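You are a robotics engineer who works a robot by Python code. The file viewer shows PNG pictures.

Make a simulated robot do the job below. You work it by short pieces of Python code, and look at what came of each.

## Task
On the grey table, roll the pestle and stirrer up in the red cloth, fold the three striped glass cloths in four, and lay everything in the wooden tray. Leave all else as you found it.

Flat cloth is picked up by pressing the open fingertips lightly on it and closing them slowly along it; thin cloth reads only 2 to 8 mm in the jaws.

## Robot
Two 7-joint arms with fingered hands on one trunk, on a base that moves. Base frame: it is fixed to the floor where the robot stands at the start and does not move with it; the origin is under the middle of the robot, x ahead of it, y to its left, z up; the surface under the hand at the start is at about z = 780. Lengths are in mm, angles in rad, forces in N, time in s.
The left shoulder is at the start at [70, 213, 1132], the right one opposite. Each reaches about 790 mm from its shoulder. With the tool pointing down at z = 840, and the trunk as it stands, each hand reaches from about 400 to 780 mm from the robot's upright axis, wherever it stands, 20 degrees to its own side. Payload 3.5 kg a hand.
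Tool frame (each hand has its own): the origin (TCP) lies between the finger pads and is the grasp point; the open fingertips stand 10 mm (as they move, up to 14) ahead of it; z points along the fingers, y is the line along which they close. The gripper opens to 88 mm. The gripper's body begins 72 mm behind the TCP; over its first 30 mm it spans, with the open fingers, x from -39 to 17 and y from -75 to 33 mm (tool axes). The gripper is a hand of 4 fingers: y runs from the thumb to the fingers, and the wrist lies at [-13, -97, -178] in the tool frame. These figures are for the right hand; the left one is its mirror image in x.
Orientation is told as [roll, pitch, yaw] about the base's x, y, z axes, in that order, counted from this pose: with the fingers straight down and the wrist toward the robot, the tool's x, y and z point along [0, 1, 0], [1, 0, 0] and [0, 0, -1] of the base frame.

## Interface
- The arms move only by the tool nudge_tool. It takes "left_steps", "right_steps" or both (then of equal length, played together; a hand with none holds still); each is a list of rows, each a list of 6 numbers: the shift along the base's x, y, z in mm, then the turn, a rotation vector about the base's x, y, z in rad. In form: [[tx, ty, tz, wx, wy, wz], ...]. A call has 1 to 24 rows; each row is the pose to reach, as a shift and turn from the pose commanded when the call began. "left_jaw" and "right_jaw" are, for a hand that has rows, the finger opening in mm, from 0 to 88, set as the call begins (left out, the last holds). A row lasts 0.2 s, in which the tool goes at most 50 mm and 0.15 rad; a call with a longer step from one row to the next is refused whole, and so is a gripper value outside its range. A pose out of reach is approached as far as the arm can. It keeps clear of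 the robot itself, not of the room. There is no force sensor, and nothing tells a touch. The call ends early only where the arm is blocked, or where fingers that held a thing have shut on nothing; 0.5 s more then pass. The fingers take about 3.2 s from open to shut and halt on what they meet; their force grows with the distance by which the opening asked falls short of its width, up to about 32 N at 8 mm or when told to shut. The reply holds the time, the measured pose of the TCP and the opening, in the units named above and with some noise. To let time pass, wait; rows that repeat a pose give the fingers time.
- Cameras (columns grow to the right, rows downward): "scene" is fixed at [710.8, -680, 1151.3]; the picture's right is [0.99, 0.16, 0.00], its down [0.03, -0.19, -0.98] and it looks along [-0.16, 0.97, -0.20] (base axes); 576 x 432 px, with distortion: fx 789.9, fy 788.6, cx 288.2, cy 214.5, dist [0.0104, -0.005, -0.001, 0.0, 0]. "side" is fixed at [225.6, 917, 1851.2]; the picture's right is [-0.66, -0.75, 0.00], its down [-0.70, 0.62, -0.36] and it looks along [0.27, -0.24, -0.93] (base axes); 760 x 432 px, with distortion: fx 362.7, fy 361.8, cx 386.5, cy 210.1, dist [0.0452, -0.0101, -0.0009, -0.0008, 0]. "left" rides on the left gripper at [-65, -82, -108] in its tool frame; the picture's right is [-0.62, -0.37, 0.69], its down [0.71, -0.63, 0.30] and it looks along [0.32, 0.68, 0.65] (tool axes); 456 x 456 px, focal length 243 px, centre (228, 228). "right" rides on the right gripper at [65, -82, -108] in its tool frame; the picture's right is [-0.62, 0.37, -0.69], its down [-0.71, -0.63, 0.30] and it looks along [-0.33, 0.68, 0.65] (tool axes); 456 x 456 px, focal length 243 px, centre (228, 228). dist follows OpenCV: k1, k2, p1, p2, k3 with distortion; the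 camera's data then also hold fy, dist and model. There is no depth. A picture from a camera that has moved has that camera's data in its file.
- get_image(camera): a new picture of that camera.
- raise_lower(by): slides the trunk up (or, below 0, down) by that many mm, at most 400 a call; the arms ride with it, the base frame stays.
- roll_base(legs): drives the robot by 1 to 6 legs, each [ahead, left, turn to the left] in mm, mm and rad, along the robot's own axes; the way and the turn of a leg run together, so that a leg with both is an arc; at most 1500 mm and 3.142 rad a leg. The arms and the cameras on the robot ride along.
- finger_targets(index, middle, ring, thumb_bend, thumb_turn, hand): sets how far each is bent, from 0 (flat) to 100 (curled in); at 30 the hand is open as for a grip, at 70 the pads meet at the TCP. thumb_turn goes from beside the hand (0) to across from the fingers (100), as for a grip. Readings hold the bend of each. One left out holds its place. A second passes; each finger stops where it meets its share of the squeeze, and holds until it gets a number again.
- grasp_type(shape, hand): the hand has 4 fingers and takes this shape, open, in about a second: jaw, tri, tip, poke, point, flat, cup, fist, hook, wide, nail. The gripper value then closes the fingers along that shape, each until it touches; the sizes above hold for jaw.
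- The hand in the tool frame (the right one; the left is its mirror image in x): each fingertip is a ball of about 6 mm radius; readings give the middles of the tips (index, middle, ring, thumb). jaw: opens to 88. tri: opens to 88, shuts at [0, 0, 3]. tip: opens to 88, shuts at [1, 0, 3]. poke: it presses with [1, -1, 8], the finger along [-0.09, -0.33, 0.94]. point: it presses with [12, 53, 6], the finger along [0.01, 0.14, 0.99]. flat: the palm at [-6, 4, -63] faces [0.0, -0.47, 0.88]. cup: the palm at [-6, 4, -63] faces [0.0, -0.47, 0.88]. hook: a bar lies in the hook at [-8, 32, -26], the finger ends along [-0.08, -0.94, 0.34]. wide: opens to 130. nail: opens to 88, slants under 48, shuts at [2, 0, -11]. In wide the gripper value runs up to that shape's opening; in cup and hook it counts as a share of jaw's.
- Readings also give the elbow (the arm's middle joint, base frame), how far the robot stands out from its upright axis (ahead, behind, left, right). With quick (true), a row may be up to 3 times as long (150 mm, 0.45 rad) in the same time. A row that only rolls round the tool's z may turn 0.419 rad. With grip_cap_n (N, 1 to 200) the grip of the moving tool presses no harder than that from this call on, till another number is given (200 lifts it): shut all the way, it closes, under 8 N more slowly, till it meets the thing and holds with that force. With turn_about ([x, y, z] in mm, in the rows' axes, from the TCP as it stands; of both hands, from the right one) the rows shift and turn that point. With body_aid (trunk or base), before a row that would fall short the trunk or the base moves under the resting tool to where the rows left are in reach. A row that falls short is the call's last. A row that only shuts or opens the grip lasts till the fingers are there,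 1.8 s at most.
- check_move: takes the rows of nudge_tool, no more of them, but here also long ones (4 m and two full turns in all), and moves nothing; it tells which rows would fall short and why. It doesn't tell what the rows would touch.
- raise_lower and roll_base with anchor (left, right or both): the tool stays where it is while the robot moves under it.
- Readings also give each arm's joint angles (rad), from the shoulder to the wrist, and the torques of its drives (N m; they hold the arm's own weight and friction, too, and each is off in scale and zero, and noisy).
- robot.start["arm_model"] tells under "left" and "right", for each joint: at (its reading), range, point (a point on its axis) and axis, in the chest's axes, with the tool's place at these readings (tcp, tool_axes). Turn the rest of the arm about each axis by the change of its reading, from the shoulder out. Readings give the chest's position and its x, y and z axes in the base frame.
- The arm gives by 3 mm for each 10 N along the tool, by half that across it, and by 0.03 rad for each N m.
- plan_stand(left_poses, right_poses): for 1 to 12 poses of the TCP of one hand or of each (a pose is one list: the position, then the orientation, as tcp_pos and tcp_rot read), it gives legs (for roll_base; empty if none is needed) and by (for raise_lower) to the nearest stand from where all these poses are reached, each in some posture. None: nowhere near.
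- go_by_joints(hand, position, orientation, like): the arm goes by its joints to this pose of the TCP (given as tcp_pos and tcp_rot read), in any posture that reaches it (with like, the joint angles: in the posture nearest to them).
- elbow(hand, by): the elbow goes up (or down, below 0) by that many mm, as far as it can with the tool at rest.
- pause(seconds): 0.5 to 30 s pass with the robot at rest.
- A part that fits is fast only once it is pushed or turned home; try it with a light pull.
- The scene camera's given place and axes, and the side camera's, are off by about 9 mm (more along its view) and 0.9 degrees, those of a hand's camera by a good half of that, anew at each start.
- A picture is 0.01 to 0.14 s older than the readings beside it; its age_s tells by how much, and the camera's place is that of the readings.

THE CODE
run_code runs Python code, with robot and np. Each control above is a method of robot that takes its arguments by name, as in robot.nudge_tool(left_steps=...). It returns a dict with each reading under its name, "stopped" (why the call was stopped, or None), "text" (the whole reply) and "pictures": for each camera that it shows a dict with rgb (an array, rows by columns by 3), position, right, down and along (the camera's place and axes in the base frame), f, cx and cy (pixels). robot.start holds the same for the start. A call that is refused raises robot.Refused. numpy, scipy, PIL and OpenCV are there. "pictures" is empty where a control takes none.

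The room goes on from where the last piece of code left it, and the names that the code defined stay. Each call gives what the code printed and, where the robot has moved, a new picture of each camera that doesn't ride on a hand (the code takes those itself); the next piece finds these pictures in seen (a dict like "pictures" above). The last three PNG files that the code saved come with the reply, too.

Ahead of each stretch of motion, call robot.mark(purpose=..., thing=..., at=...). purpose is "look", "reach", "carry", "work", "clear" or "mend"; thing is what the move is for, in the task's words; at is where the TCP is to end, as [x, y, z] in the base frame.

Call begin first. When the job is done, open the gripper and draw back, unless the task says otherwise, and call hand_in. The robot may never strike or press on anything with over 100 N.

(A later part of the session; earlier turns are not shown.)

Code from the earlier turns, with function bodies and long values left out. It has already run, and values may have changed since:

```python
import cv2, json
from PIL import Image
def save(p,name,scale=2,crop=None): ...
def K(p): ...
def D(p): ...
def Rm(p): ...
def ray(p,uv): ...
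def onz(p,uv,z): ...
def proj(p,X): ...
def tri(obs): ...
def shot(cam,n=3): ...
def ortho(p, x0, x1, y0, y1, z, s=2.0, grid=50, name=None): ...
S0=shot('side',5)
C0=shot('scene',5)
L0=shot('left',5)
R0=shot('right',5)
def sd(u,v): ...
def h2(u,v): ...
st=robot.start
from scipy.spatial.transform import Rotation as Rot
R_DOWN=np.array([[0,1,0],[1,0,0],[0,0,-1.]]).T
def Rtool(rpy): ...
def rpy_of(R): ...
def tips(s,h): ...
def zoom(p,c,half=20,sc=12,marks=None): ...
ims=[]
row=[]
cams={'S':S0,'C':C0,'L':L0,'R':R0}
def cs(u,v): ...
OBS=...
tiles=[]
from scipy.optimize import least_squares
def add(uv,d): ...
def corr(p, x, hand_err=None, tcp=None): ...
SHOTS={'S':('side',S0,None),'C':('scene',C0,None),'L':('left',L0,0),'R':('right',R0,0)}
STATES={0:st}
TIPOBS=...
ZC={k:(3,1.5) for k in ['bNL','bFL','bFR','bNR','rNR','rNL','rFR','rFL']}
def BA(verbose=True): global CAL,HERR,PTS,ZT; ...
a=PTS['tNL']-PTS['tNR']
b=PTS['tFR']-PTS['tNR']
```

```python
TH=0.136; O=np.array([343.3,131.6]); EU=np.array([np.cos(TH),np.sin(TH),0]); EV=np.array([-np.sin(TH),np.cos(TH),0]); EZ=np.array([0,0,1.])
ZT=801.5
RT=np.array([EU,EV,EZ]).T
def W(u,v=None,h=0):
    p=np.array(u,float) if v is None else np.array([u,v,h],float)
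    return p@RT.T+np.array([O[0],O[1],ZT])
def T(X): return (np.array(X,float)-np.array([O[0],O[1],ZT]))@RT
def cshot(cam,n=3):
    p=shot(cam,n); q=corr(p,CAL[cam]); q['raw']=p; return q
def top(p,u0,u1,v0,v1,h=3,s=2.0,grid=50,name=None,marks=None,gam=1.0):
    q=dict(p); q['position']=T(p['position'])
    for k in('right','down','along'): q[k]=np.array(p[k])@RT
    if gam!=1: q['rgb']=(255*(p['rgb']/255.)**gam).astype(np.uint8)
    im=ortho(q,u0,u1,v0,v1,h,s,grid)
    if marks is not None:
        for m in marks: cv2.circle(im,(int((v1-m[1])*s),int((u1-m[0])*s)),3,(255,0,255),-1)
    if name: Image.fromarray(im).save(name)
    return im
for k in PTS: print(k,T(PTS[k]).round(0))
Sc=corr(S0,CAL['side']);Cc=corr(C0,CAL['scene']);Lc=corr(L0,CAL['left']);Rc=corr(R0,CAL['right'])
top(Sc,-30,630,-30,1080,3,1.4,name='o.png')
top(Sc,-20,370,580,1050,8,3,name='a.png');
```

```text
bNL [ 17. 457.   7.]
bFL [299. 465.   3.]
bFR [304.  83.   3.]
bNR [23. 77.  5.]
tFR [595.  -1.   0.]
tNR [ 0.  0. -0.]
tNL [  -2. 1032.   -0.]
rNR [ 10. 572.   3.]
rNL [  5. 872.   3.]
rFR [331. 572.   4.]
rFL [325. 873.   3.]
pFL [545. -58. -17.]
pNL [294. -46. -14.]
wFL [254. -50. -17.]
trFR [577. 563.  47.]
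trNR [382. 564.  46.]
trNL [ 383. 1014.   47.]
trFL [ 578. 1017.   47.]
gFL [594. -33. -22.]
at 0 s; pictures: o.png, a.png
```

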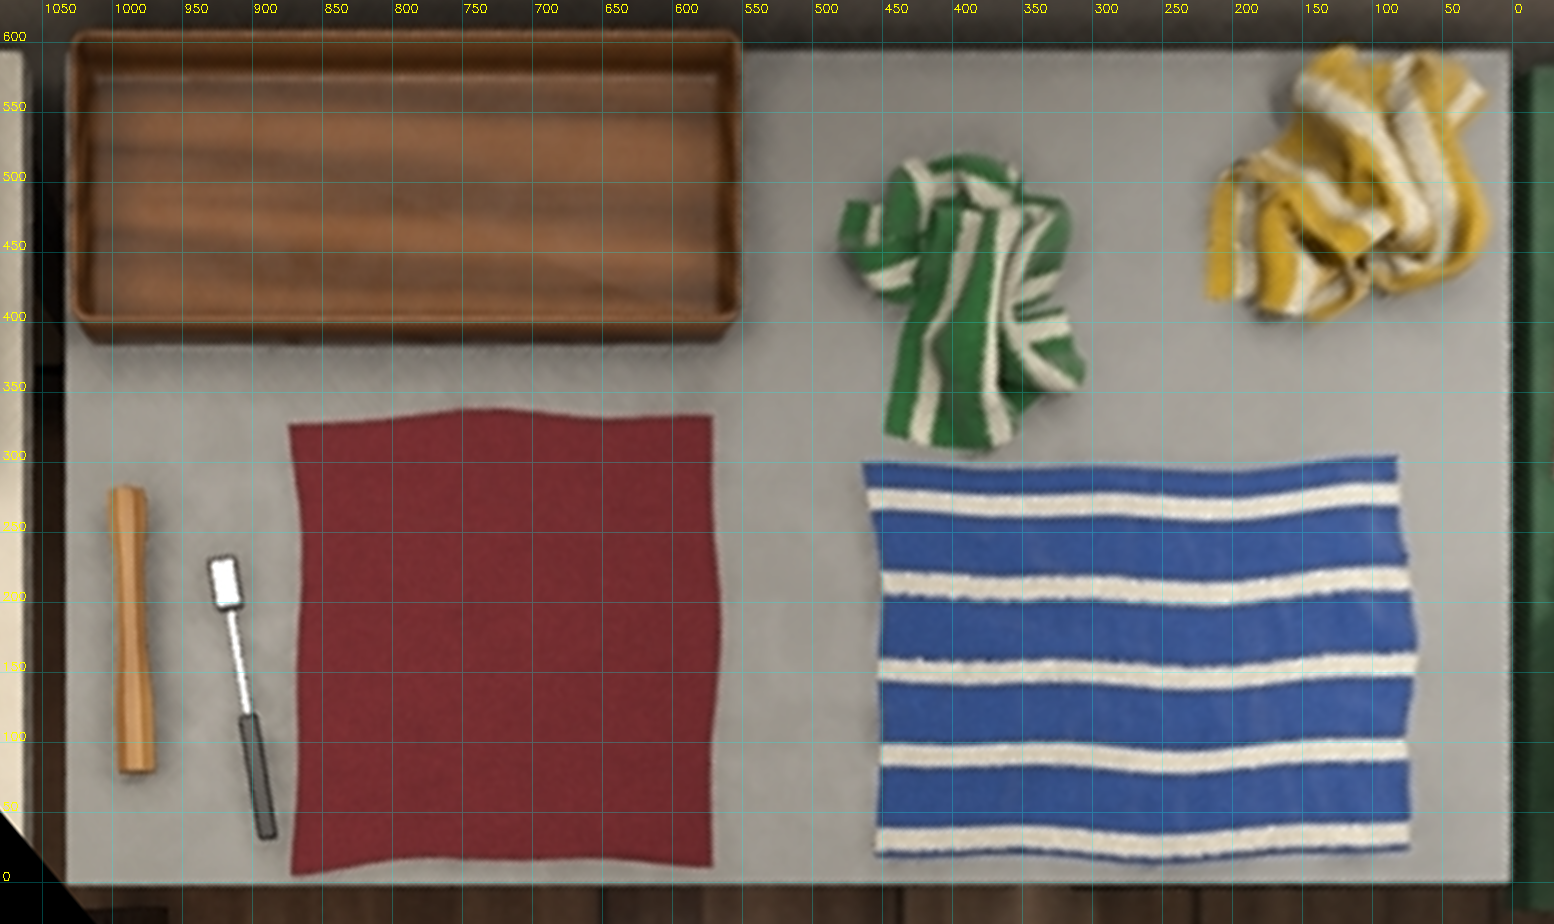

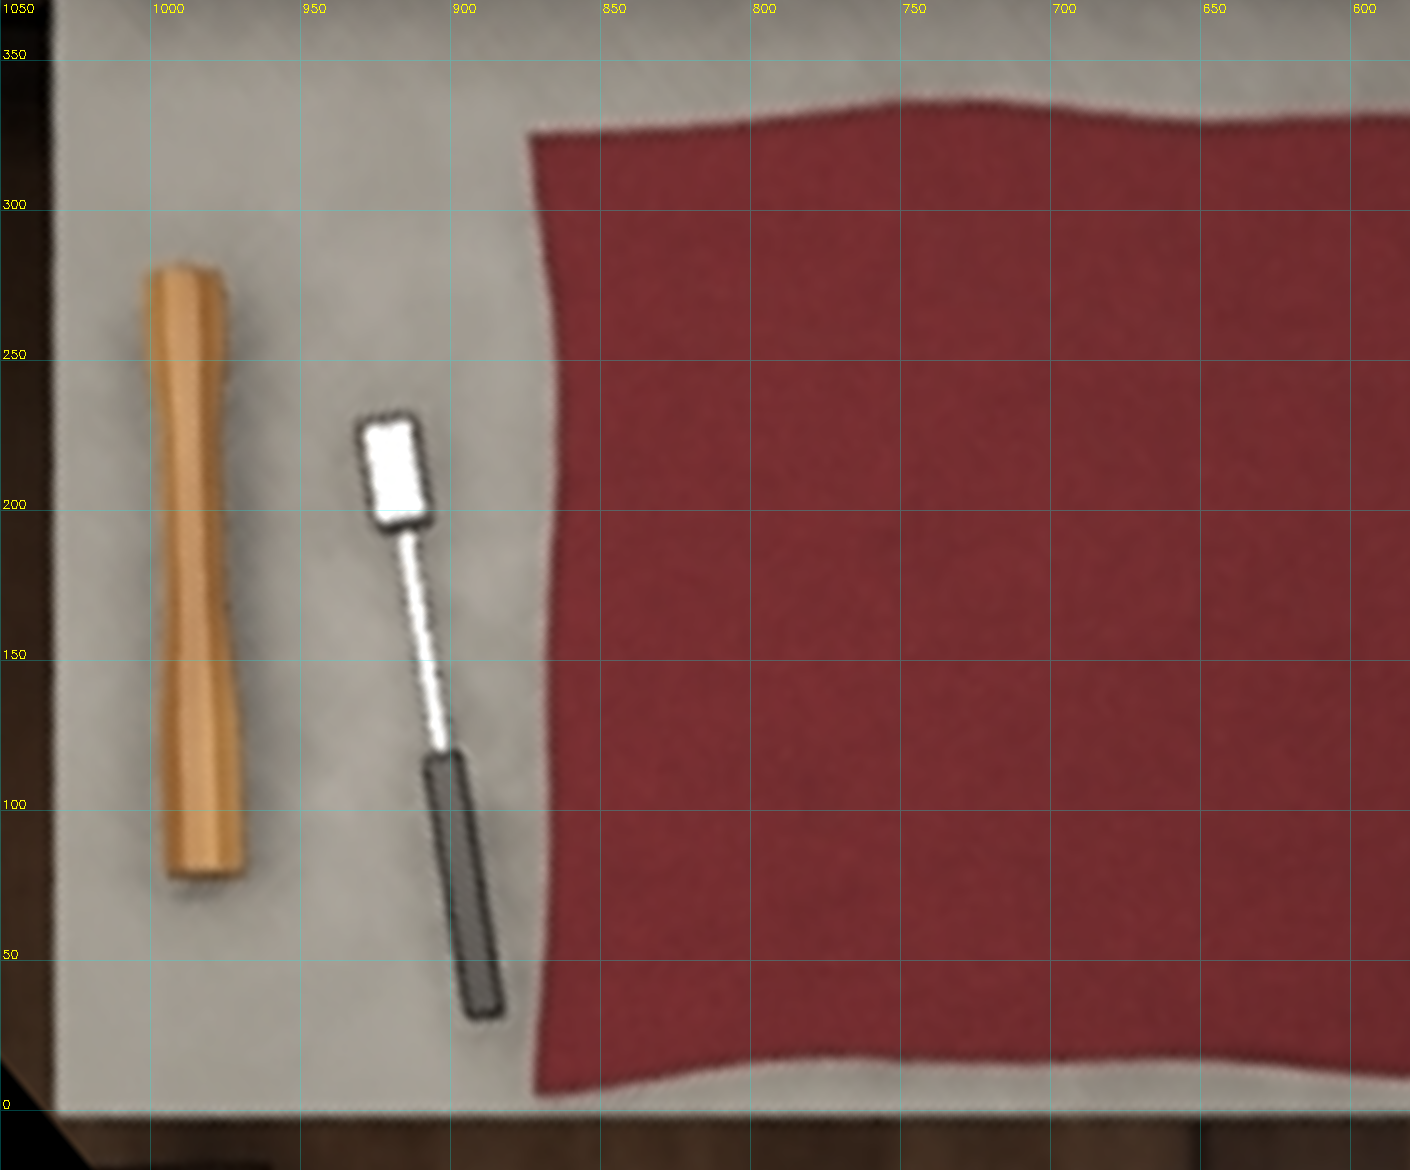

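```python
AM=st['arm_model']
def fk(h,q,full=False):
    m=AM[h]; R=np.eye(3); t=np.zeros(3); pts=[];axs=[]
    for i in range(7):
        a=np.array(m['axis'][i]);a=a/np.linalg.norm(a);p=np.array(m['point'][i])
        pts.append(R@p+t); axs.append(R@a)
        Ri=Rot.from_rotvec(a*(q[i]-m['at'][i])).as_matrix()
        t=t+R@(p-Ri@p); R=R@Ri
    P=R@np.array(m['tcp'])+t; A=R@np.array(m['tool_axes']).T
    return (P,A,np.array(pts),np.array(axs)) if full else (P,A)
def ik(h,P,A,q0,it=80):
    q=np.array(q0,float); rg=np.array(AM[h]['range']); lo=rg[:,0]+.03; hi=rg[:,1]-.03
    for _ in range(it):
        p,a,pts,axs=fk(h,q,True)
        e=np.concatenate([(P-p)/300,Rot.from_matrix(A@a.T).as_rotvec()])
        if np.linalg.norm(e)<1e-3: return q,True
        J=np.vstack([np.cross(axs,p-pts).T/300,axs.T])
        w=np.ones(7)
        for _k in range(2):
            Jw=J*w; dq=w*(Jw.T@np.linalg.solve(Jw@Jw.T+0.002*np.eye(6),e))
            w=np.where(((q<=lo)&(dq<0))|((q>=hi)&(dq>0)),0,w)
        q=np.clip(q+dq*min(1,0.4/np.abs(dq).max()),lo,hi)
    return q,False
for h in('left','right'):
    p,a,pts,axs=fk(h,np.zeros(7),True); print(h,p.round(),pts.round(),axs.round(2),a.round(2))
r=robot.check_move(left_steps=[[250,-350,-170,0,0,0]]); print(r)
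save(Rc,'a.png',6,(0,40,190,170)); save(Cc,'b.png',6,(320,235,576,380))
```

```text
left [  40.  199. -788.] [[  68.  143.    1.]
 [  67.  210.    1.]
 [  68.  210.  -88.]
 [  39.  211. -294.]
 [  68.  211. -516.]
 [  69.  212. -588.]
 [  69.  212. -643.]] [[ 0. -1. -0.]
 [ 1. -0.  0.]
 [-0. -0.  1.]
 [ 0.  1.  0.]
 [ 1. -0.  0.]
 [-0. -1. -0.]
 [-0. -0.  1.]] [[ 0.   0.8 -0.6]
 [ 1.   0.   0. ]
 [ 0.  -0.6 -0.8]]
right [  39. -201. -790.] [[  68. -148.    0.]
 [  67. -216.   -0.]
 [  68. -215.  -89.]
 [  39. -215. -295.]
 [  68. -214. -517.]
 [  69. -214. -589.]
 [  69. -214. -644.]] [[ 0. -1. -0.]
 [-1. -0. -0.]
 [ 0.  0. -1.]
 [ 0.  1.  0.]
 [-1.  0. -0.]
 [-0. -1. -0.]
 [ 0.  0. -1.]] [[ 0.   0.8 -0.6]
 [ 1.   0.   0. ]
 [ 0.  -0.6 -0.8]]
{'stopped': None, 'text': 'left hand would fall short: row 1 (row 1: joint 4 at its end (1 is at the shoulder); short by 274.0 mm and 0.0 rad; another posture of the arm reaches the last pose; with body_aid the robot looks for a place from which the rows are in reach)\nleft fingertips at the last pose, as now bent (base frame): [[479.0, 194.0, 820.0], [480.0, 208.0, 819.0], [480.0, 222.0, 822.0], [380.0, 199.0, 821.0]]', 'left hand would fall short': 'row 1 (row 1: joint 4 at its end (1 is at the shoulder); short by 274.0 mm and 0.0 rad; another posture of the arm reaches the last pose; with body_aid the robot looks for a place from which the rows are in reach)', 'left fingertips at the last pose, as now bent (base frame)': [[479.0, 194.0, 820.0], [480.0, 208.0, 819.0], [480.0, 222.0, 822.0], [380.0, 199.0, 821.0]], 'pictures': {}}
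at 0 s; pictures: scene, side, a.png, b.png
```

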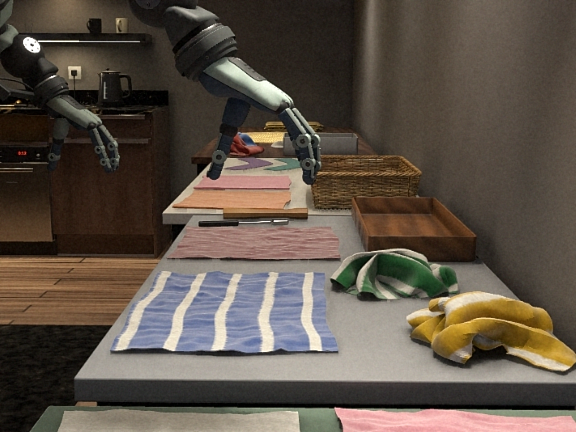

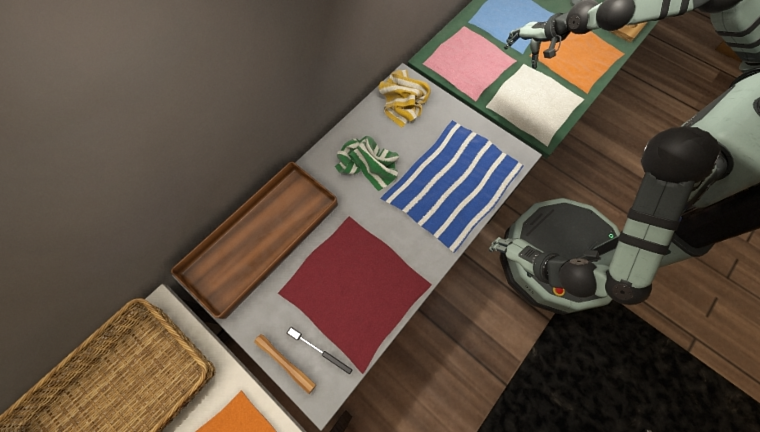

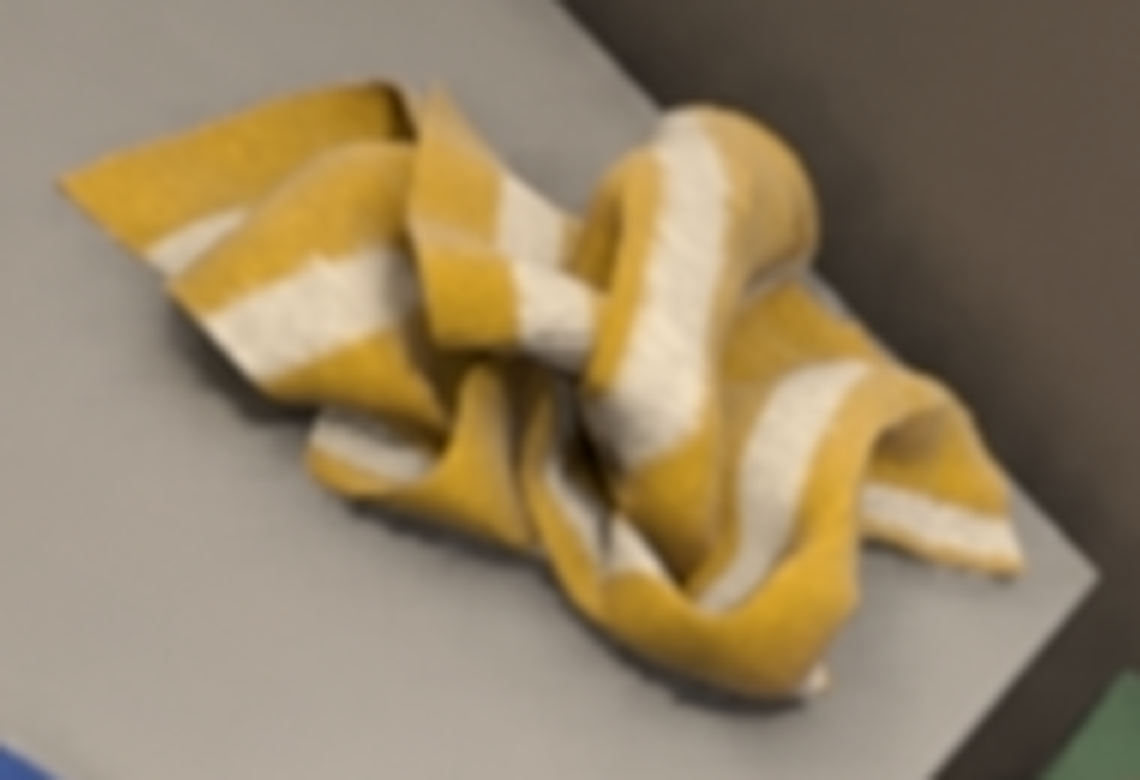

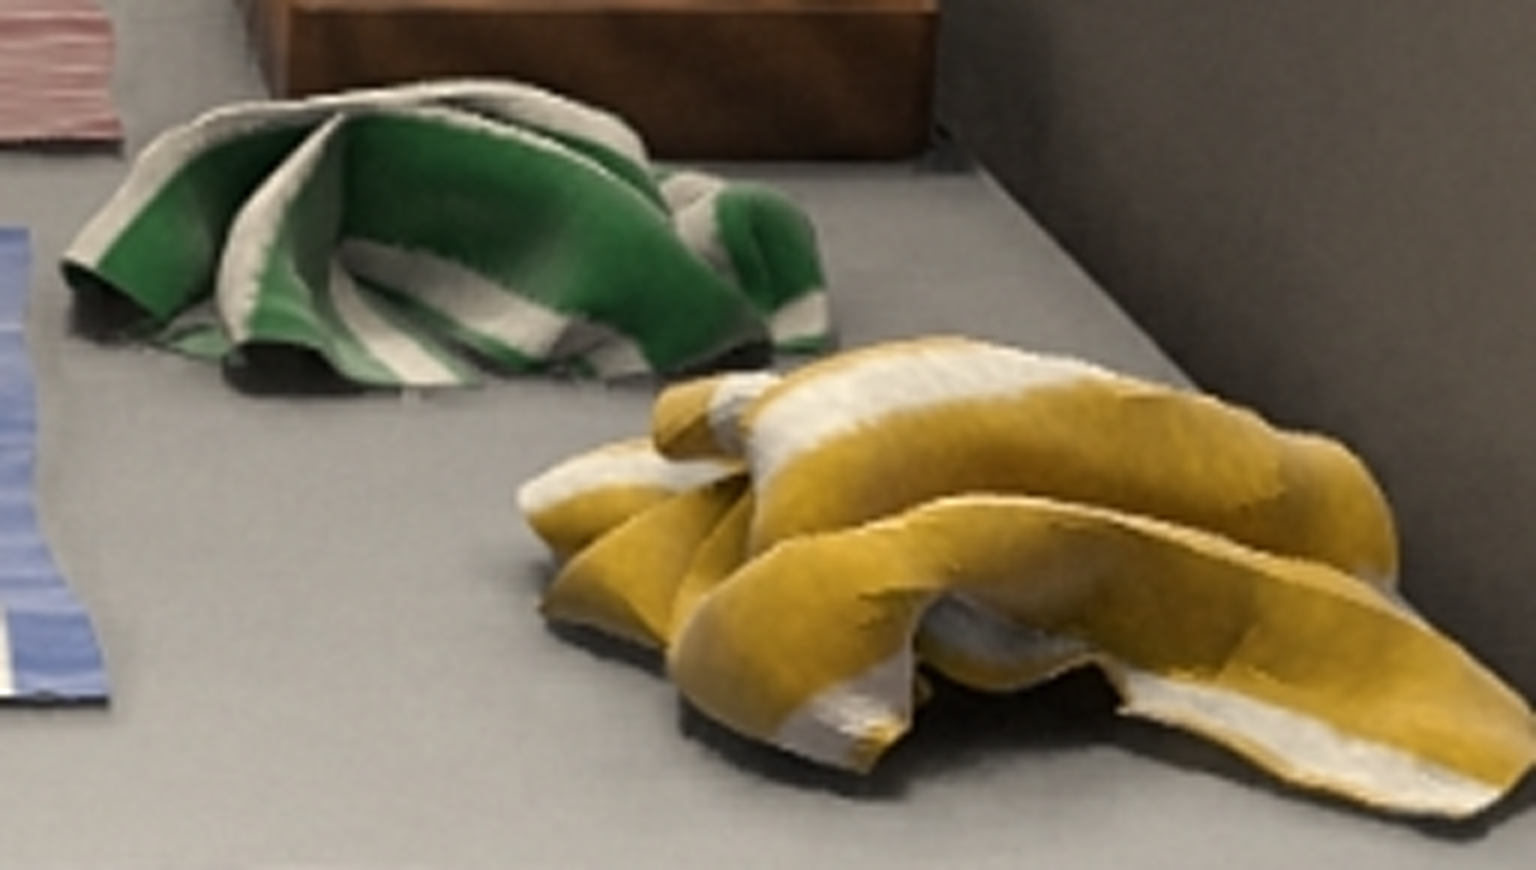

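```python
rng=np.random.default_rng(0)
def margin(h,q):
    rg=np.array(AM[h]['range']); return np.minimum(q-rg[:,0],rg[:,1]-q).min()
def sols(h,P,A,n=25):
    rg=np.array(AM[h]['range']); out=[]
    for i in range(n):
        q,ok=ik(h,np.array(P,float),A,rng.uniform(rg[:,0],rg[:,1]),60)
        if ok: out.append(q)
    return out
for dz in (0,120):
  for P,rpy in [((420,110,-325),(0,0,0)),((600,110,-325),(0,0,0)),((720,110,-325),(0,0,0)),((560,260,-325),(0,0,-1.57)),((520,70,-300),(0,-1.0,0)),((520,70,-320),(0,0.8,0))]:
    s=sols('left',np.array(P)-[0,0,dz],Rtool(rpy),30); s.sort(key=lambda q:-margin('left',q))
    print(dz,P,rpy,len(s))
    for q in s[:3]: print('    ',q.round(2),round(margin('left',q),2),fk('left',q,True)[2][3].round())
```

```text
0 (420, 110, -325) (0, 0, 0) 11
     [1.85 0.33 0.86 2.21 1.05 0.76 0.23] 0.3 [347. 286.  62.]
     [1.92 0.27 0.76 2.22 0.96 0.74 0.26] 0.3 [347. 268.  81.]
     [2.08 0.03 0.51 2.23 0.67 0.69 0.37] 0.28 [337. 203. 124.]
0 (600, 110, -325) (0, 0, 0) 13
     [ 1.83  0.23  0.73  1.47  0.62  0.29 -0.31] 0.63 [355. 258.  55.]
     [ 1.92  0.1   0.5   1.49  0.46  0.22 -0.14] 0.5 [353. 224.  79.]
     [ 1.26  0.46  1.77  1.38  1.03  0.74 -0.95] 0.44 [332. 317. -79.]
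0 (720, 110, -325) (0, 0, 0) 14
     [ 1.52 -0.11  0.48  0.43  0.45 -0.34 -0.4 ] 0.3 [358. 166. -38.]
     [ 1.54 -0.11  0.4   0.47  0.4  -0.35 -0.32] 0.29 [359. 167. -34.]
     [ 1.47 -0.12  0.63  0.32  0.55 -0.32 -0.58] 0.28 [355. 159. -50.]
0 (560, 260, -325) (0, 0, -1.57) 9
     [ 1.72  0.56  0.53  0.98  0.02 -1.02 -1.97] 0.95 [326. 354.  16.]
     [ 1.73  0.52  0.35  0.96 -0.31 -1.01 -1.72] 0.92 [330. 347.  17.]
     [ 1.72  0.49  0.27  0.93 -0.49 -1.   -1.59] 0.89 [332. 343.  13.]
0 (520, 70, -300) (0, -1.0, 0) 14
     [ 0.43  0.39  1.72  1.72 -1.34  0.36 -2.88] 0.12 [ 190.  295. -256.]
     [ 0.43  0.39  1.72  1.72 -1.33  0.36 -2.88] 0.12 [ 189.  295. -256.]
     [ 0.42  0.38  1.73  1.72 -1.33  0.36 -2.88] 0.12 [ 187.  295. -257.]
0 (520, 70, -320) (0, 0.8, 0) 13
     [ 1.72 -0.13  0.56  0.82  0.86 -0.9  -0.44] 0.27 [358. 156.  20.]
     [ 1.71 -0.13  0.57  0.8   0.89 -0.9  -0.46] 0.27 [358. 155.  18.]
     [ 1.74 -0.13  0.51  0.86  0.77 -0.92 -0.36] 0.27 [358. 157.  26.]
120 (420, 110, -325) (0, 0, 0) 14
     [ 1.26  0.55  1.1   1.91  0.7   1.05 -0.52] 0.6 [315. 344. -92.]
     [ 0.93  0.68  1.5   1.92  0.62  1.14 -0.93] 0.6 [ 265.  374. -147.]
     [ 0.72  0.71  1.73  1.92  0.5   1.19 -1.22] 0.59 [ 232.  381. -177.]
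120 (600, 110, -325) (0, 0, 0) 10
     [ 1.13  0.38  1.51  1.14  0.59  0.64 -1.13] 0.78 [ 324.  293. -122.]
     [ 1.2   0.36  1.38  1.14  0.58  0.59 -1.01] 0.76 [ 332.  288. -108.]
     [ 0.86  0.37  1.99  1.15  0.53  0.82 -1.58] 0.58 [ 291.  294. -174.]
120 (720, 110, -325) (0, 0, 0) 0
code7:23: RuntimeWarning: divide by zero encountered in scalar divide
  q=np.clip(q+dq*min(1,0.4/np.abs(dq).max()),lo,hi)
120 (560, 260, -325) (0, 0, -1.57) 17
     [ 1.21  0.37  0.7   0.34 -0.07 -1.18 -2.02] 0.31 [ 324.  300. -119.]
     [ 1.21  0.35  0.77  0.32  0.13 -1.19 -2.19] 0.29 [ 326.  294. -118.]
     [ 1.21  0.35  0.78  0.31  0.15 -1.2  -2.21] 0.28 [ 326.  292. -119.]
120 (520, 70, -300) (0, -1.0, 0) 13
     [ 0.17  0.16  2.07  1.19 -1.06 -0.09 -2.65] 0.35 [ 131.  232. -288.]
     [ 0.13  0.14  2.15  1.21 -0.99 -0.14 -2.7 ] 0.3 [ 122.  227. -290.]
     [ 0.1   0.12  2.21  1.23 -0.95 -0.17 -2.74] 0.26 [ 115.  224. -291.]
120 (520, 70, -320) (0, 0.8, 0) 12
     [ 1.27 -0.2  -0.26  0.27 -0.52 -1.1   0.71] 0.2 [ 337.  160. -113.]
     [ 1.25 -0.19 -0.26  0.23 -0.53 -1.12  0.72] 0.2 [ 335.  162. -118.]
     [ 1.24 -0.19 -0.25  0.22 -0.53 -1.12  0.71] 0.19 [ 335.  162. -118.]
at 0 s; pictures: none, as the robot has not moved
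```

```python
def quiet_check(**kw):
    r=robot.check_move(**kw); return ' | '.join(l for l in r['text'].split('\n') if 'fingertips' not in l)
def rows_to(P0,R0_,poses):
    return [list(np.array(P)-P0)+list(Rot.from_matrix(R@R0_.T).as_rotvec()) for P,R in poses]
for dz in (0,60):
    z=812-dz
    seq=[((400,380,z+150),(0,0,-.8)),((505,178,z+80),(0,0,-1.42)),((505,178,z),(0,0,-1.42)),((505,178,z+50),(0,0,-1.42)),((500,-26,z+40),(0,0,0)),((500,-26,z),(0,0,0)),((500,-26,z+60),(0,0,0)),((578,265,z+60),(0,0,-1.55)),((578,265,z),(0,0,-1.55)),((578,265,z+60),(0,0,-1.55)),((530,0,z),(0,0,0)),((425,100,z+50),(0,0,0)),((425,100,z),(0,0,0)),((560,100,z+20),(0,0,0)),((490,70,z+40),(0,-.9,-.3)),((680,70,z+20),(0,-.9,-.3))]
    print(dz,quiet_check(left_steps=rows_to(np.array(st['left_tcp_pos']),Rtool(st['left_tcp_rot']),[(p,Rtool(r)) for p,r in seq])))
    seq=[((470,-200,z+130),(0,0,0)),((425,-100,z+50),(0,0,0)),((425,-100,z),(0,0,0)),((560,-100,z+20),(0,0,0)),((490,-70,z+40),(0,-.9,.3)),((680,-70,z+20),(0,-.9,.3))]
    print(dz,quiet_check(right_steps=rows_to(np.array(st['right_tcp_pos']),Rtool(st['right_tcp_rot']),[(p,Rtool(r)) for p,r in seq])))
for uv in [(553,315),(760,340),(510,400)]: print(T(onz(Sc,uv,0)).round())
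print(T([0,0,0]))
```

```text
0 left hand would fall short: row 5, 6, 7, 8, 9, 10, 11, 12, 15 (row 5: the arm would meet the robot's body; short by 17.0 mm and 0.122 rad; another posture of the arm reaches the last pose; with body_aid the robot looks for a place from which the rows are in reach)
0 every row is in reach
60 left hand would fall short: row 5 (row 5: the arm would meet the other arm; short by 75.0 mm and 0.506 rad; another posture of the arm reaches the last pose; with body_aid the robot looks for a place from which the rows are in reach)
60 every row is in reach
[-511.  130. -802.]
[-1283.  -398.  -802.]
[-556.  577. -802.]
[-357.97253073  -83.83983087 -801.5       ]
at 0 s; pictures: scene, side
```

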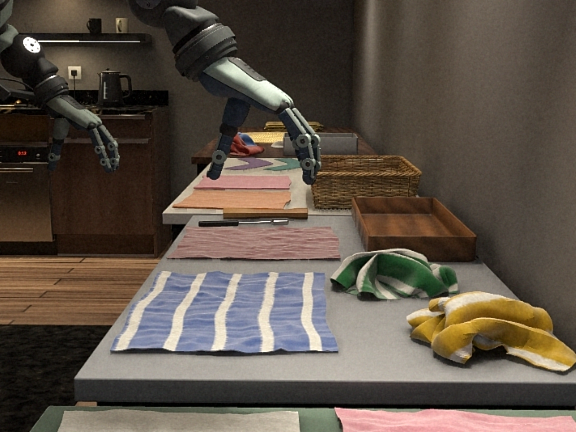

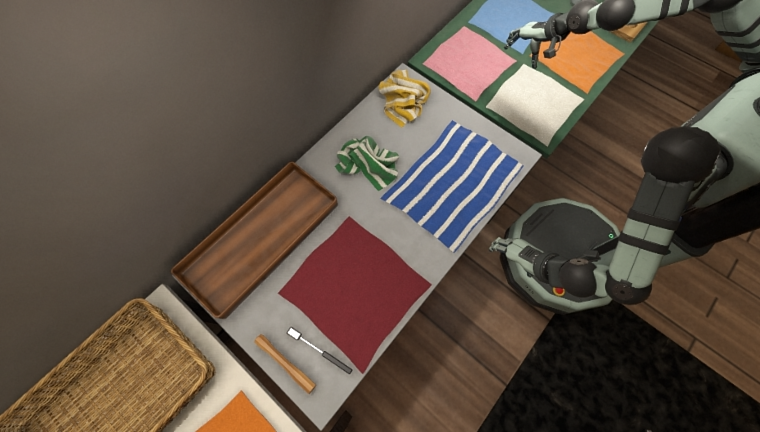

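```python
CUR=st; CMD={}; LOG=[]
def sync(h=None):
    for k in ([h] if h else ['left','right']):
        CMD[k]=(np.array(CUR[k+'_tcp_pos'],float),Rtool(CUR[k+'_tcp_rot']))
RZ=Rot.from_euler('z',TH).as_matrix()
def Rt(yaw=0,pitch=0,roll=0): return RZ@Rtool([roll,pitch,yaw])   # degrees are not used: rad, in the table frame
def ypr(R): return rpy_of(RZ.T@R)[::-1]
def upd(r,show=True):
    global CUR
    CUR=r; LOG.append({k:v for k,v in r.items() if k not in('pictures','text')})
    if r['stopped']: print('STOPPED',r['stopped'])
    if show: status()
    return r
def status(hs=('left','right')):
    r=CUR
    for h in hs:
        p=T(r[h+'_tcp_pos']); e=p-T(CMD[h][0]) if h in CMD else 0*p
        print(f"t{r['time_s']} {h[0].upper()} uvh",p.round(1),'err',e.round(1),'ypr',ypr(Rtool(r[h+'_tcp_rot'])).round(2),'open',r[h+'_opening'],'q',np.round(r[h+'_joint angles'],2),'tiph',T(tips(r,h))[:,2].round(1))
def base_uv():
    x,y,a=CUR['robot x, y, heading']; return T([x,y,0])[:2].round(1),round(a-TH,3),CUR['chest position'][2]
def leg_to(u,v,a=0):
    x,y,h=CUR['robot x, y, heading']; t=W(u,v,0); th=TH+a-h
    d=np.array([[np.cos(h),np.sin(h)],[-np.sin(h),np.cos(h)]])@(t[:2]-[x,y])
    if abs(th)>1e-4: d=np.linalg.solve(np.array([[np.sin(th),-(1-np.cos(th))],[1-np.cos(th),np.sin(th)]])/th,d)
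    return [float(d[0]),float(d[1]),float(th)]
def mark(purpose,thing,uvh): robot.mark(purpose=purpose,thing=thing,at=[round(float(x),1) for x in W(uvh[:3])])
mark('reach','stirrer',(105,900,10))
r=robot.roll_base(legs=[leg_to(-400,722)]); upd(r,False); print(r['text'])
r=robot.raise_lower(by=60); upd(r,False); sync(); status(); print(base_uv())
```

```text
time_s: 6.5
left_tcp_pos: [-16.5, 1383.7, 990.6]
left_tcp_rot: [0.007, 0.002, 0.105]
left_opening: 87.6
left_shape: jaw
left_bend: [30.0, 30.0, 30.0, 30.0, 97.0]
left_fingertips: [[-4.9, 49.0, 1.9], [9.5, 49.5, 3.0], [22.7, 49.6, -0.4], [0.2, -49.9, 1.0]]
left_joint angles: [2.862, 0.585, -1.901, 2.007, -1.29, -0.431, -1.178]
left_joint torques: [0.8, -12.14, -2.32, -2.12, -0.89, 0.12, -0.03]
left_elbow: [-59.1, 1228.1, 1356.0]
right_tcp_pos: [408.2, 984.3, 1043.1]
right_tcp_rot: [-0.003, 0.002, 0.108]
right_opening: 87.6
right_shape: jaw
right_bend: [30.0, 30.0, 30.0, 30.0, 97.0]
right_fingertips: [[5.0, 48.5, 2.0], [-8.8, 49.8, 2.8], [-22.5, 49.8, -0.5], [0.1, -50.1, 1.1]]
right_joint angles: [2.065, -0.243, 1.478, 1.047, 1.442, 0.119, -0.286]
right_joint torques: [13.09, 6.28, 4.34, -1.36, -0.22, 0.84, -0.04]
right_elbow: [186.0, 737.8, 1262.0]
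trunk travel left (down, up): [-695.0, 145.0]
robot x, y, heading: [-140.3, 817.7, 0.099]
stands out: [630.0, 260.0, 610.0, 270.0]
chest position: [-118.3, 823.8, 1134.0]
chest axes: [[0.9944, 0.1033, -0.0207], [-0.1033, 0.9946, -0.0029], [0.0203, 0.005, 0.9998]]
t7.8 L uvh [-185.5 1287.9  248.1] err [0. 0. 0.] ypr [-0.03  0.    0.01] open 87.6 q [ 2.86  0.58 -1.9   2.02 -1.29 -0.43 -1.18] tiph [246.1 245.1 248.6 247.2]
t7.8 R uvh [179.9 836.4 301.1] err [0. 0. 0.] ypr [-0.03  0.   -0.  ] open 87.6 q [ 2.07 -0.24  1.47  1.06  1.44  0.11 -0.27] tiph [299.  298.2 301.6 300.1]
(array([-386.1,  745.4]), -0.037, 1193.7)
at 8 s; pictures: scene, side
```

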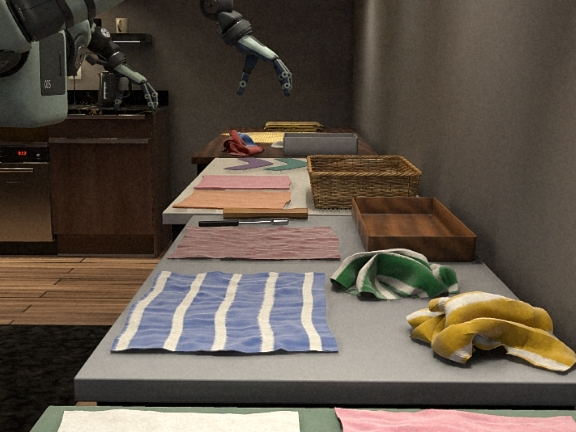

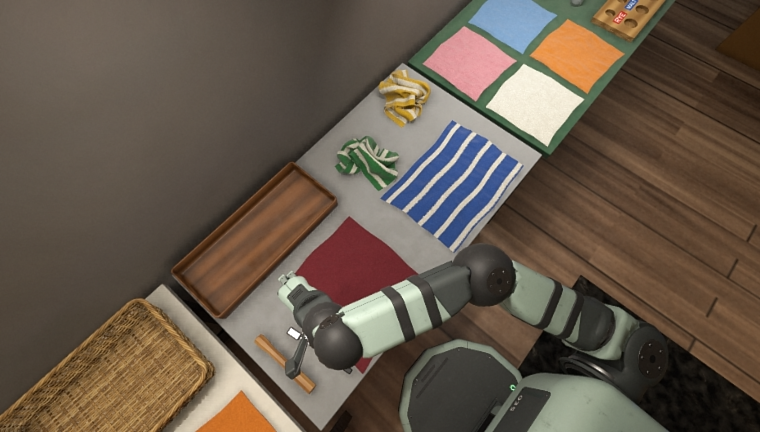

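```python
from scipy.interpolate import PchipInterpolator, CubicHermiteSpline
def cur6(h): return np.concatenate([T(CMD[h][0]),ypr(CMD[h][1])])
def full6(p,prev):
    p=list(p); return np.array([prev[i] if (i>=len(p) or p[i] is None) else p[i] for i in range(6)],float)
def path(h,keys,n,v0=0.3,v1=0.0):
    ts=[0]; ps=[cur6(h)]
    for t,p in keys: ts.append(t); ps.append(full6(p,ps[-1]))
    ts=np.array(ts,float); ps=np.array(ps)
    d=PchipInterpolator(ts,ps).derivative()(ts)
    d[0]=v0*(ps[1]-ps[0])/(ts[1]-ts[0]); d[-1]=v1*(ps[-1]-ps[-2])/(ts[-1]-ts[-2])
    sp=CubicHermiteSpline(ts,ps,d)
    return [sp(min(i,ts[-1])) for i in range(1,n+1)]
def mkrows(h,ps):
    P0,R0_=CMD[h]; rows=[[float(x) for x in r] for r in rows_to(P0,R0_,[(W(p[:3]),Rt(*p[3:])) for p in ps])]
    return rows
def steplim(rows):
    a=np.vstack([np.zeros(6),rows]); dp=np.linalg.norm(np.diff(a[:,:3],axis=0),axis=1).max()
    R=Rot.from_rotvec(a[:,3:]); dr=(R[1:]*R[:-1].inv()).magnitude().max(); return round(dp,1),round(dr,3)
def move(L=None,R=None,lj=None,rj=None,n=None,check=False,v0=0.3,v1=0.0,show=True,**kw):
    ks={'left':L,'right':R}; ks={h:k for h,k in ks.items() if k is not None}
    n=n or int(np.ceil(max(k[-1][0] for k in ks.values())))
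    ps={h:path(h,k,n,v0,v1) for h,k in ks.items()}
    a={h+'_steps':mkrows(h,p) for h,p in ps.items()}
    if check:
        print([steplim(v) for v in a.values()],quiet_check(**a)); return
    if lj is not None: a['left_jaw']=lj
    if rj is not None: a['right_jaw']=rj
    r=robot.nudge_tool(**a,**kw)
    for h,p in ps.items(): CMD[h]=(W(p[-1][:3]),Rt(*p[-1][3:]))
    upd(r,False)
    if r['stopped'] or 'short' in r['text']:
        print(r['text'][:600])
    if show: status(list(ks))
    if r['stopped']: sync(); raise RuntimeError('stopped')
    return r
print(CUR['chest position'],CUR['chest axes'])
# stirrer axis from the top view
a=np.array([30,888.5]);b=np.array([232,922.]);ys=np.arctan2(b[1]-a[1],b[0]-a[0]);print(ys)
g=a+(b-a)*(100-30)/(202);print(g)
YS=ys-np.pi/2
Lk=[(9,(20,1080,190,-0.75,0,0)),(18,(g[0],g[1],70,YS,0,0))]
Rk=[(12,(60,520,170,0.15,0,0))]
move(Lk,Rk,check=True)
```

```text
[-116.7, 824.1, 1193.7] [[0.9944, 0.1032, -0.021], [-0.1033, 0.9946, -0.0027], [0.0206, 0.0048, 0.9998]]
0.16434578718169032
[100.         900.10891089]
[(np.float64(41.3), np.float64(0.098)), (np.float64(43.1), np.float64(0.021))] every row is in reach
at 8 s; pictures: scene, side
```

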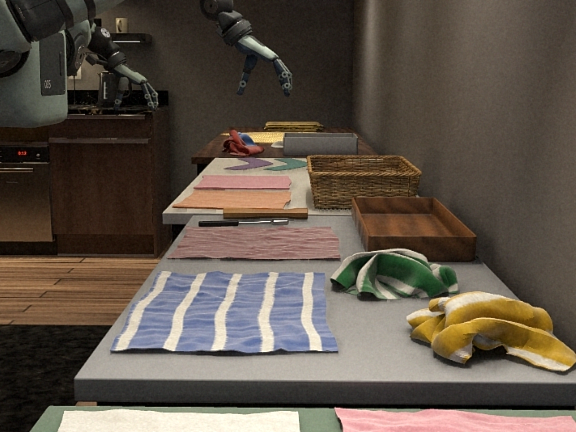

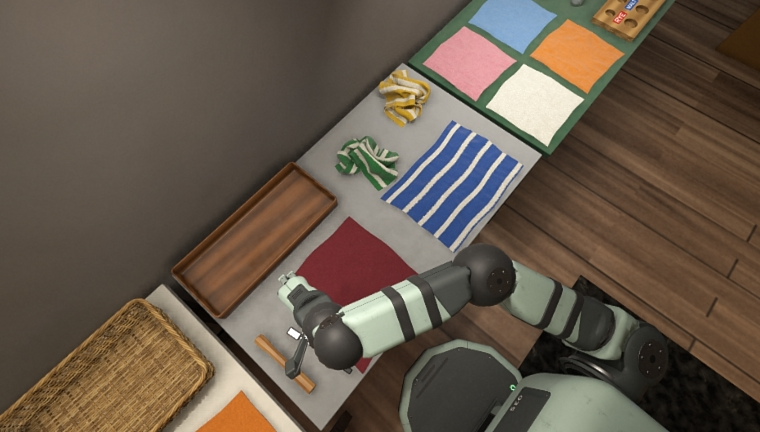

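```python
Rk=[(13,(50,490,140,0.25,0,0))]
Lk=[(9,(20,1080,190,-0.75,0,0)),(18,(g[0],g[1],55,YS,0,0))]
move(Lk,Rk,lj=36,rj=32)
print(CUR['left_fingertips'],CUR['right_fingertips'],CUR['left_bend'],CUR['right_bend'])
L1=cshot('left');R1=cshot('right');S1=cshot('side');C1=cshot('scene'); st1=CUR
def withtips(p,hs=('left','right'),sc=2,extra=None):
    im=cv2.resize((255*(p['rgb']/255.)**0.8).astype(np.uint8),None,fx=sc,fy=sc,interpolation=cv2.INTER_CUBIC)
    for h in hs:
        for m in proj(p,tips(CUR,h)):
            if np.all(np.abs(m)<5000): cv2.circle(im,(int((m[0]+.5)*sc),int((m[1]+.5)*sc)),2,(255,0,0),-1)
    if extra is not None:
        for m in proj(p,W(np.array(extra,float))):
            if np.all(np.abs(m)<5000): cv2.circle(im,(int((m[0]+.5)*sc),int((m[1]+.5)*sc)),2,(0,255,0),-1)
    return im
def sv(im,name): Image.fromarray(im).save(name)
PP=[T(PTS[k]) for k in PTS if k[0] in 'brt']
sv(np.hstack([withtips(L1,['left'],2,PP),withtips(R1,['right'],2,PP)]),'a.png')
sv(np.hstack([top(L1,-20,340,780,1050,8,2.5),top(S1,-20,340,780,1050,8,2.5)]),'b.png')
```

```text
t11.8 L uvh [ 99.1 898.4  56.4] err [-0.9 -1.8  1.4] ypr [-1.41 -0.   -0.01] open 36.1 q [ 1.96 -0.04 -0.46  1.69 -1.1  -0.1  -1.26] tiph [53.2 53.3 56.4 54.5]
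t11.8 R uvh [ 51.  487.5 140.4] err [ 1.  -2.5  0.4] ypr [ 0.25 -0.01  0.  ] open 31.4 q [ 2.09  1.25  0.92  2.35  0.83  0.44 -0.93] tiph [137.3 137.2 140.8 137.4]
[[-5.4, 23.9, 3.3], [8.4, 25.1, 3.2], [23.4, 24.7, 0.0], [0.1, -24.0, 1.8]] [[5.2, 22.7, 3.3], [-9.4, 22.4, 3.4], [-23.2, 22.8, -0.2], [-1.0, -22.4, 2.8]] [54.0, 54.0, 53.0, 54.0, 100.0] [56.0, 56.0, 55.0, 56.0, 100.0]
at 12 s; pictures: scene, side, a.png, b.png
```

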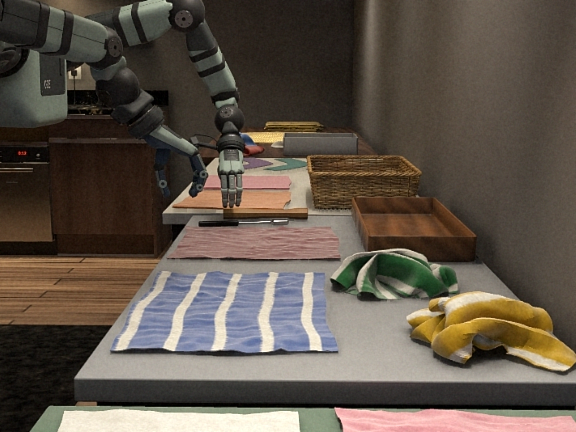

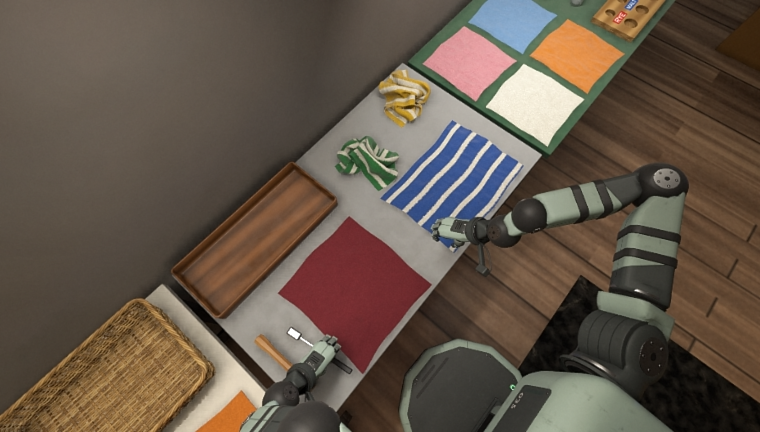

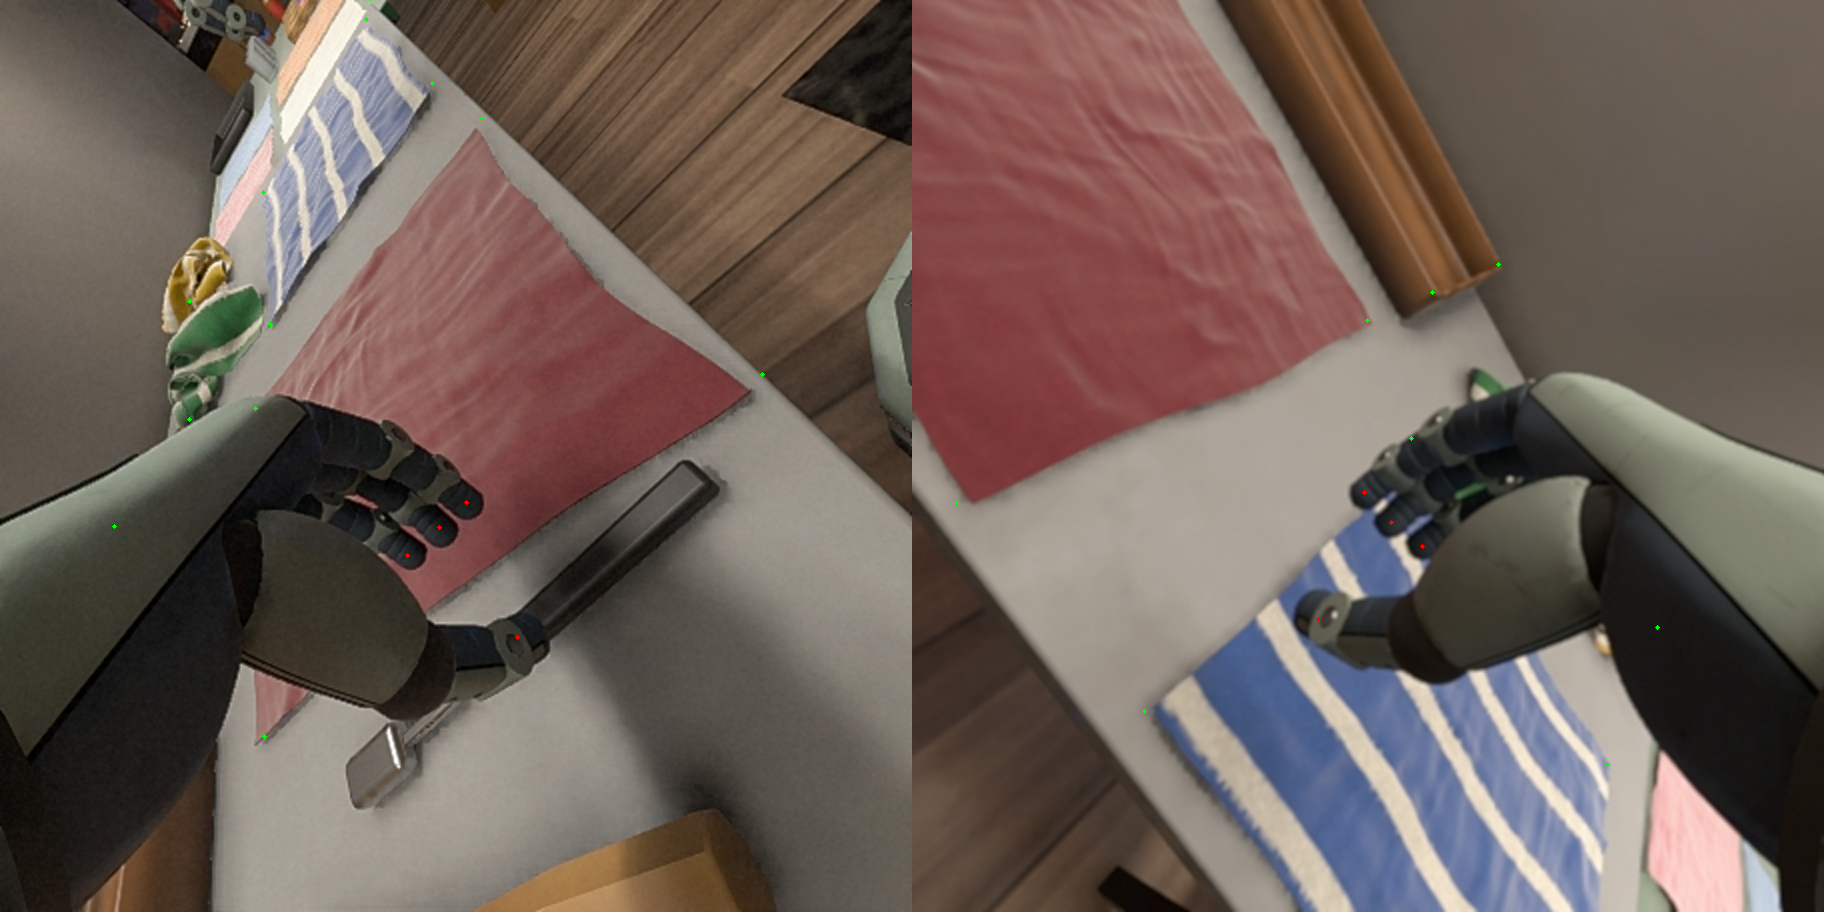

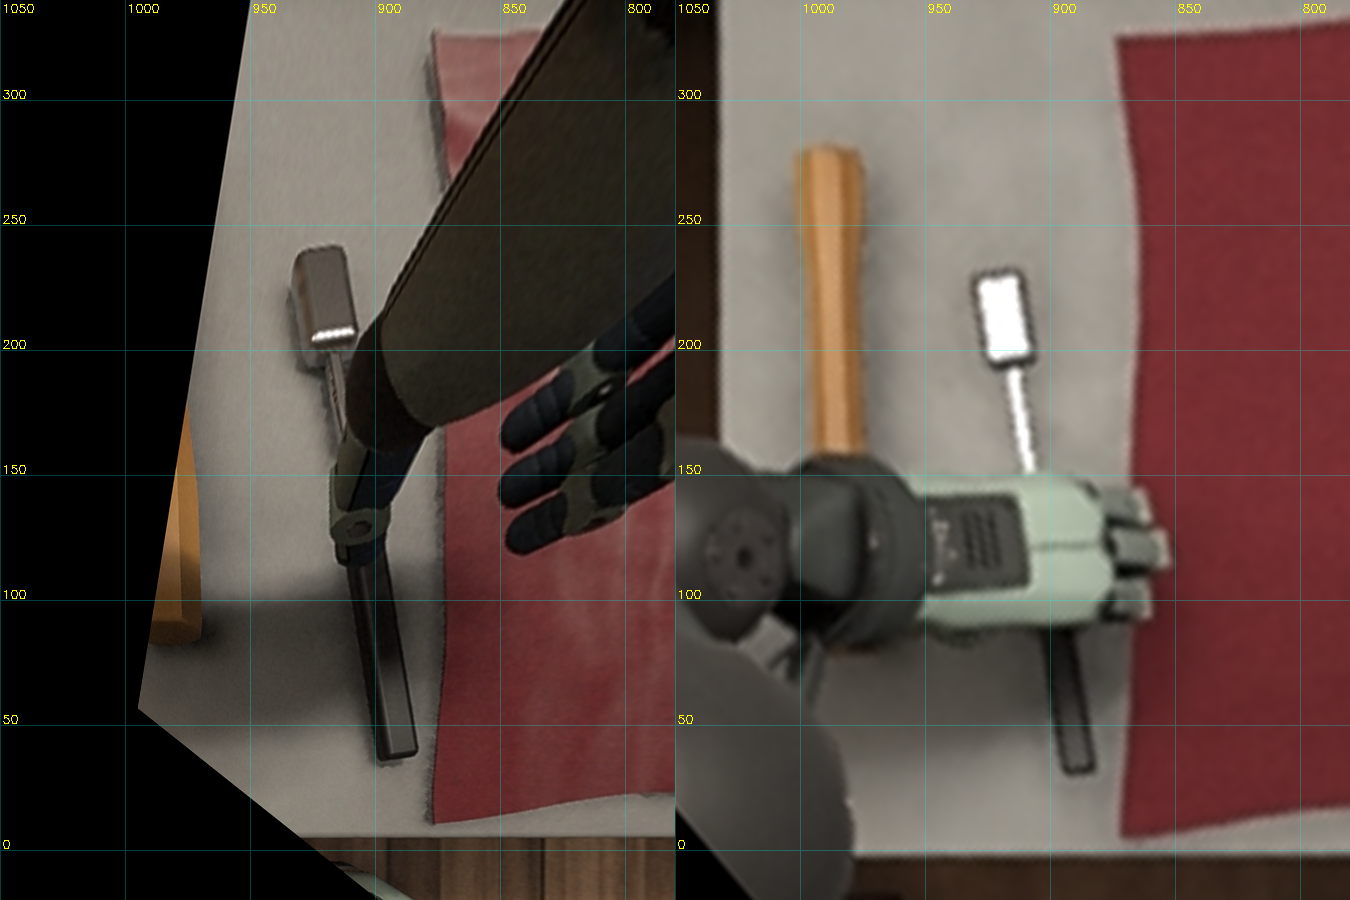

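```python
STATES[1]=st1
SHOTS.update({'L1':('left',L1['raw'],1),'R1':('right',R1['raw'],1),'S1':('side',S1['raw'],None),'C1':('scene',C1['raw'],None)})
new={'rNR':{'L1':h2(476,128),'R1':h2(61,501)},'rNL':{'L1':h2(752,390)},'rFL':{'L1':h2(256,743)},'bNL':{'L1':h2(431,94),'R1':h2(242,706)},'rFR':{'R1':h2(459,322)},'bFR':{'R1':h2(699,764)},'trFR':{'R1':h2(586,269)}}
tiles=[]
for k,o in new.items():
    for c,uv in o.items():
        z=zoom(SHOTS[c][1],uv,10,10,[uv]); cv2.putText(z,k+' '+c,(2,195),0,0.5,(0,255,255),1); tiles.append(z)
while len(tiles)%6: tiles.append(np.zeros_like(tiles[0]))
row=[]
for h in('left','right'):
    uv=proj(C1,tips(CUR,h)); print(uv.round(1)); row.append(zoom(C1,uv.mean(0),30,10,uv))
sv(np.vstack([np.hstack(tiles[i:i+6]) for i in range(0,len(tiles),6)]+[np.hstack(row)]),'a.png')
```

```text
[[227.6 203.9]
 [233.8 203.8]
 [240.6 202.2]
 [228.4 199.8]]
[[192.7 192.1]
 [193.5 193.4]
 [194.7 192.5]
 [166.6 193.4]]
at 12 s; pictures: a.png
```

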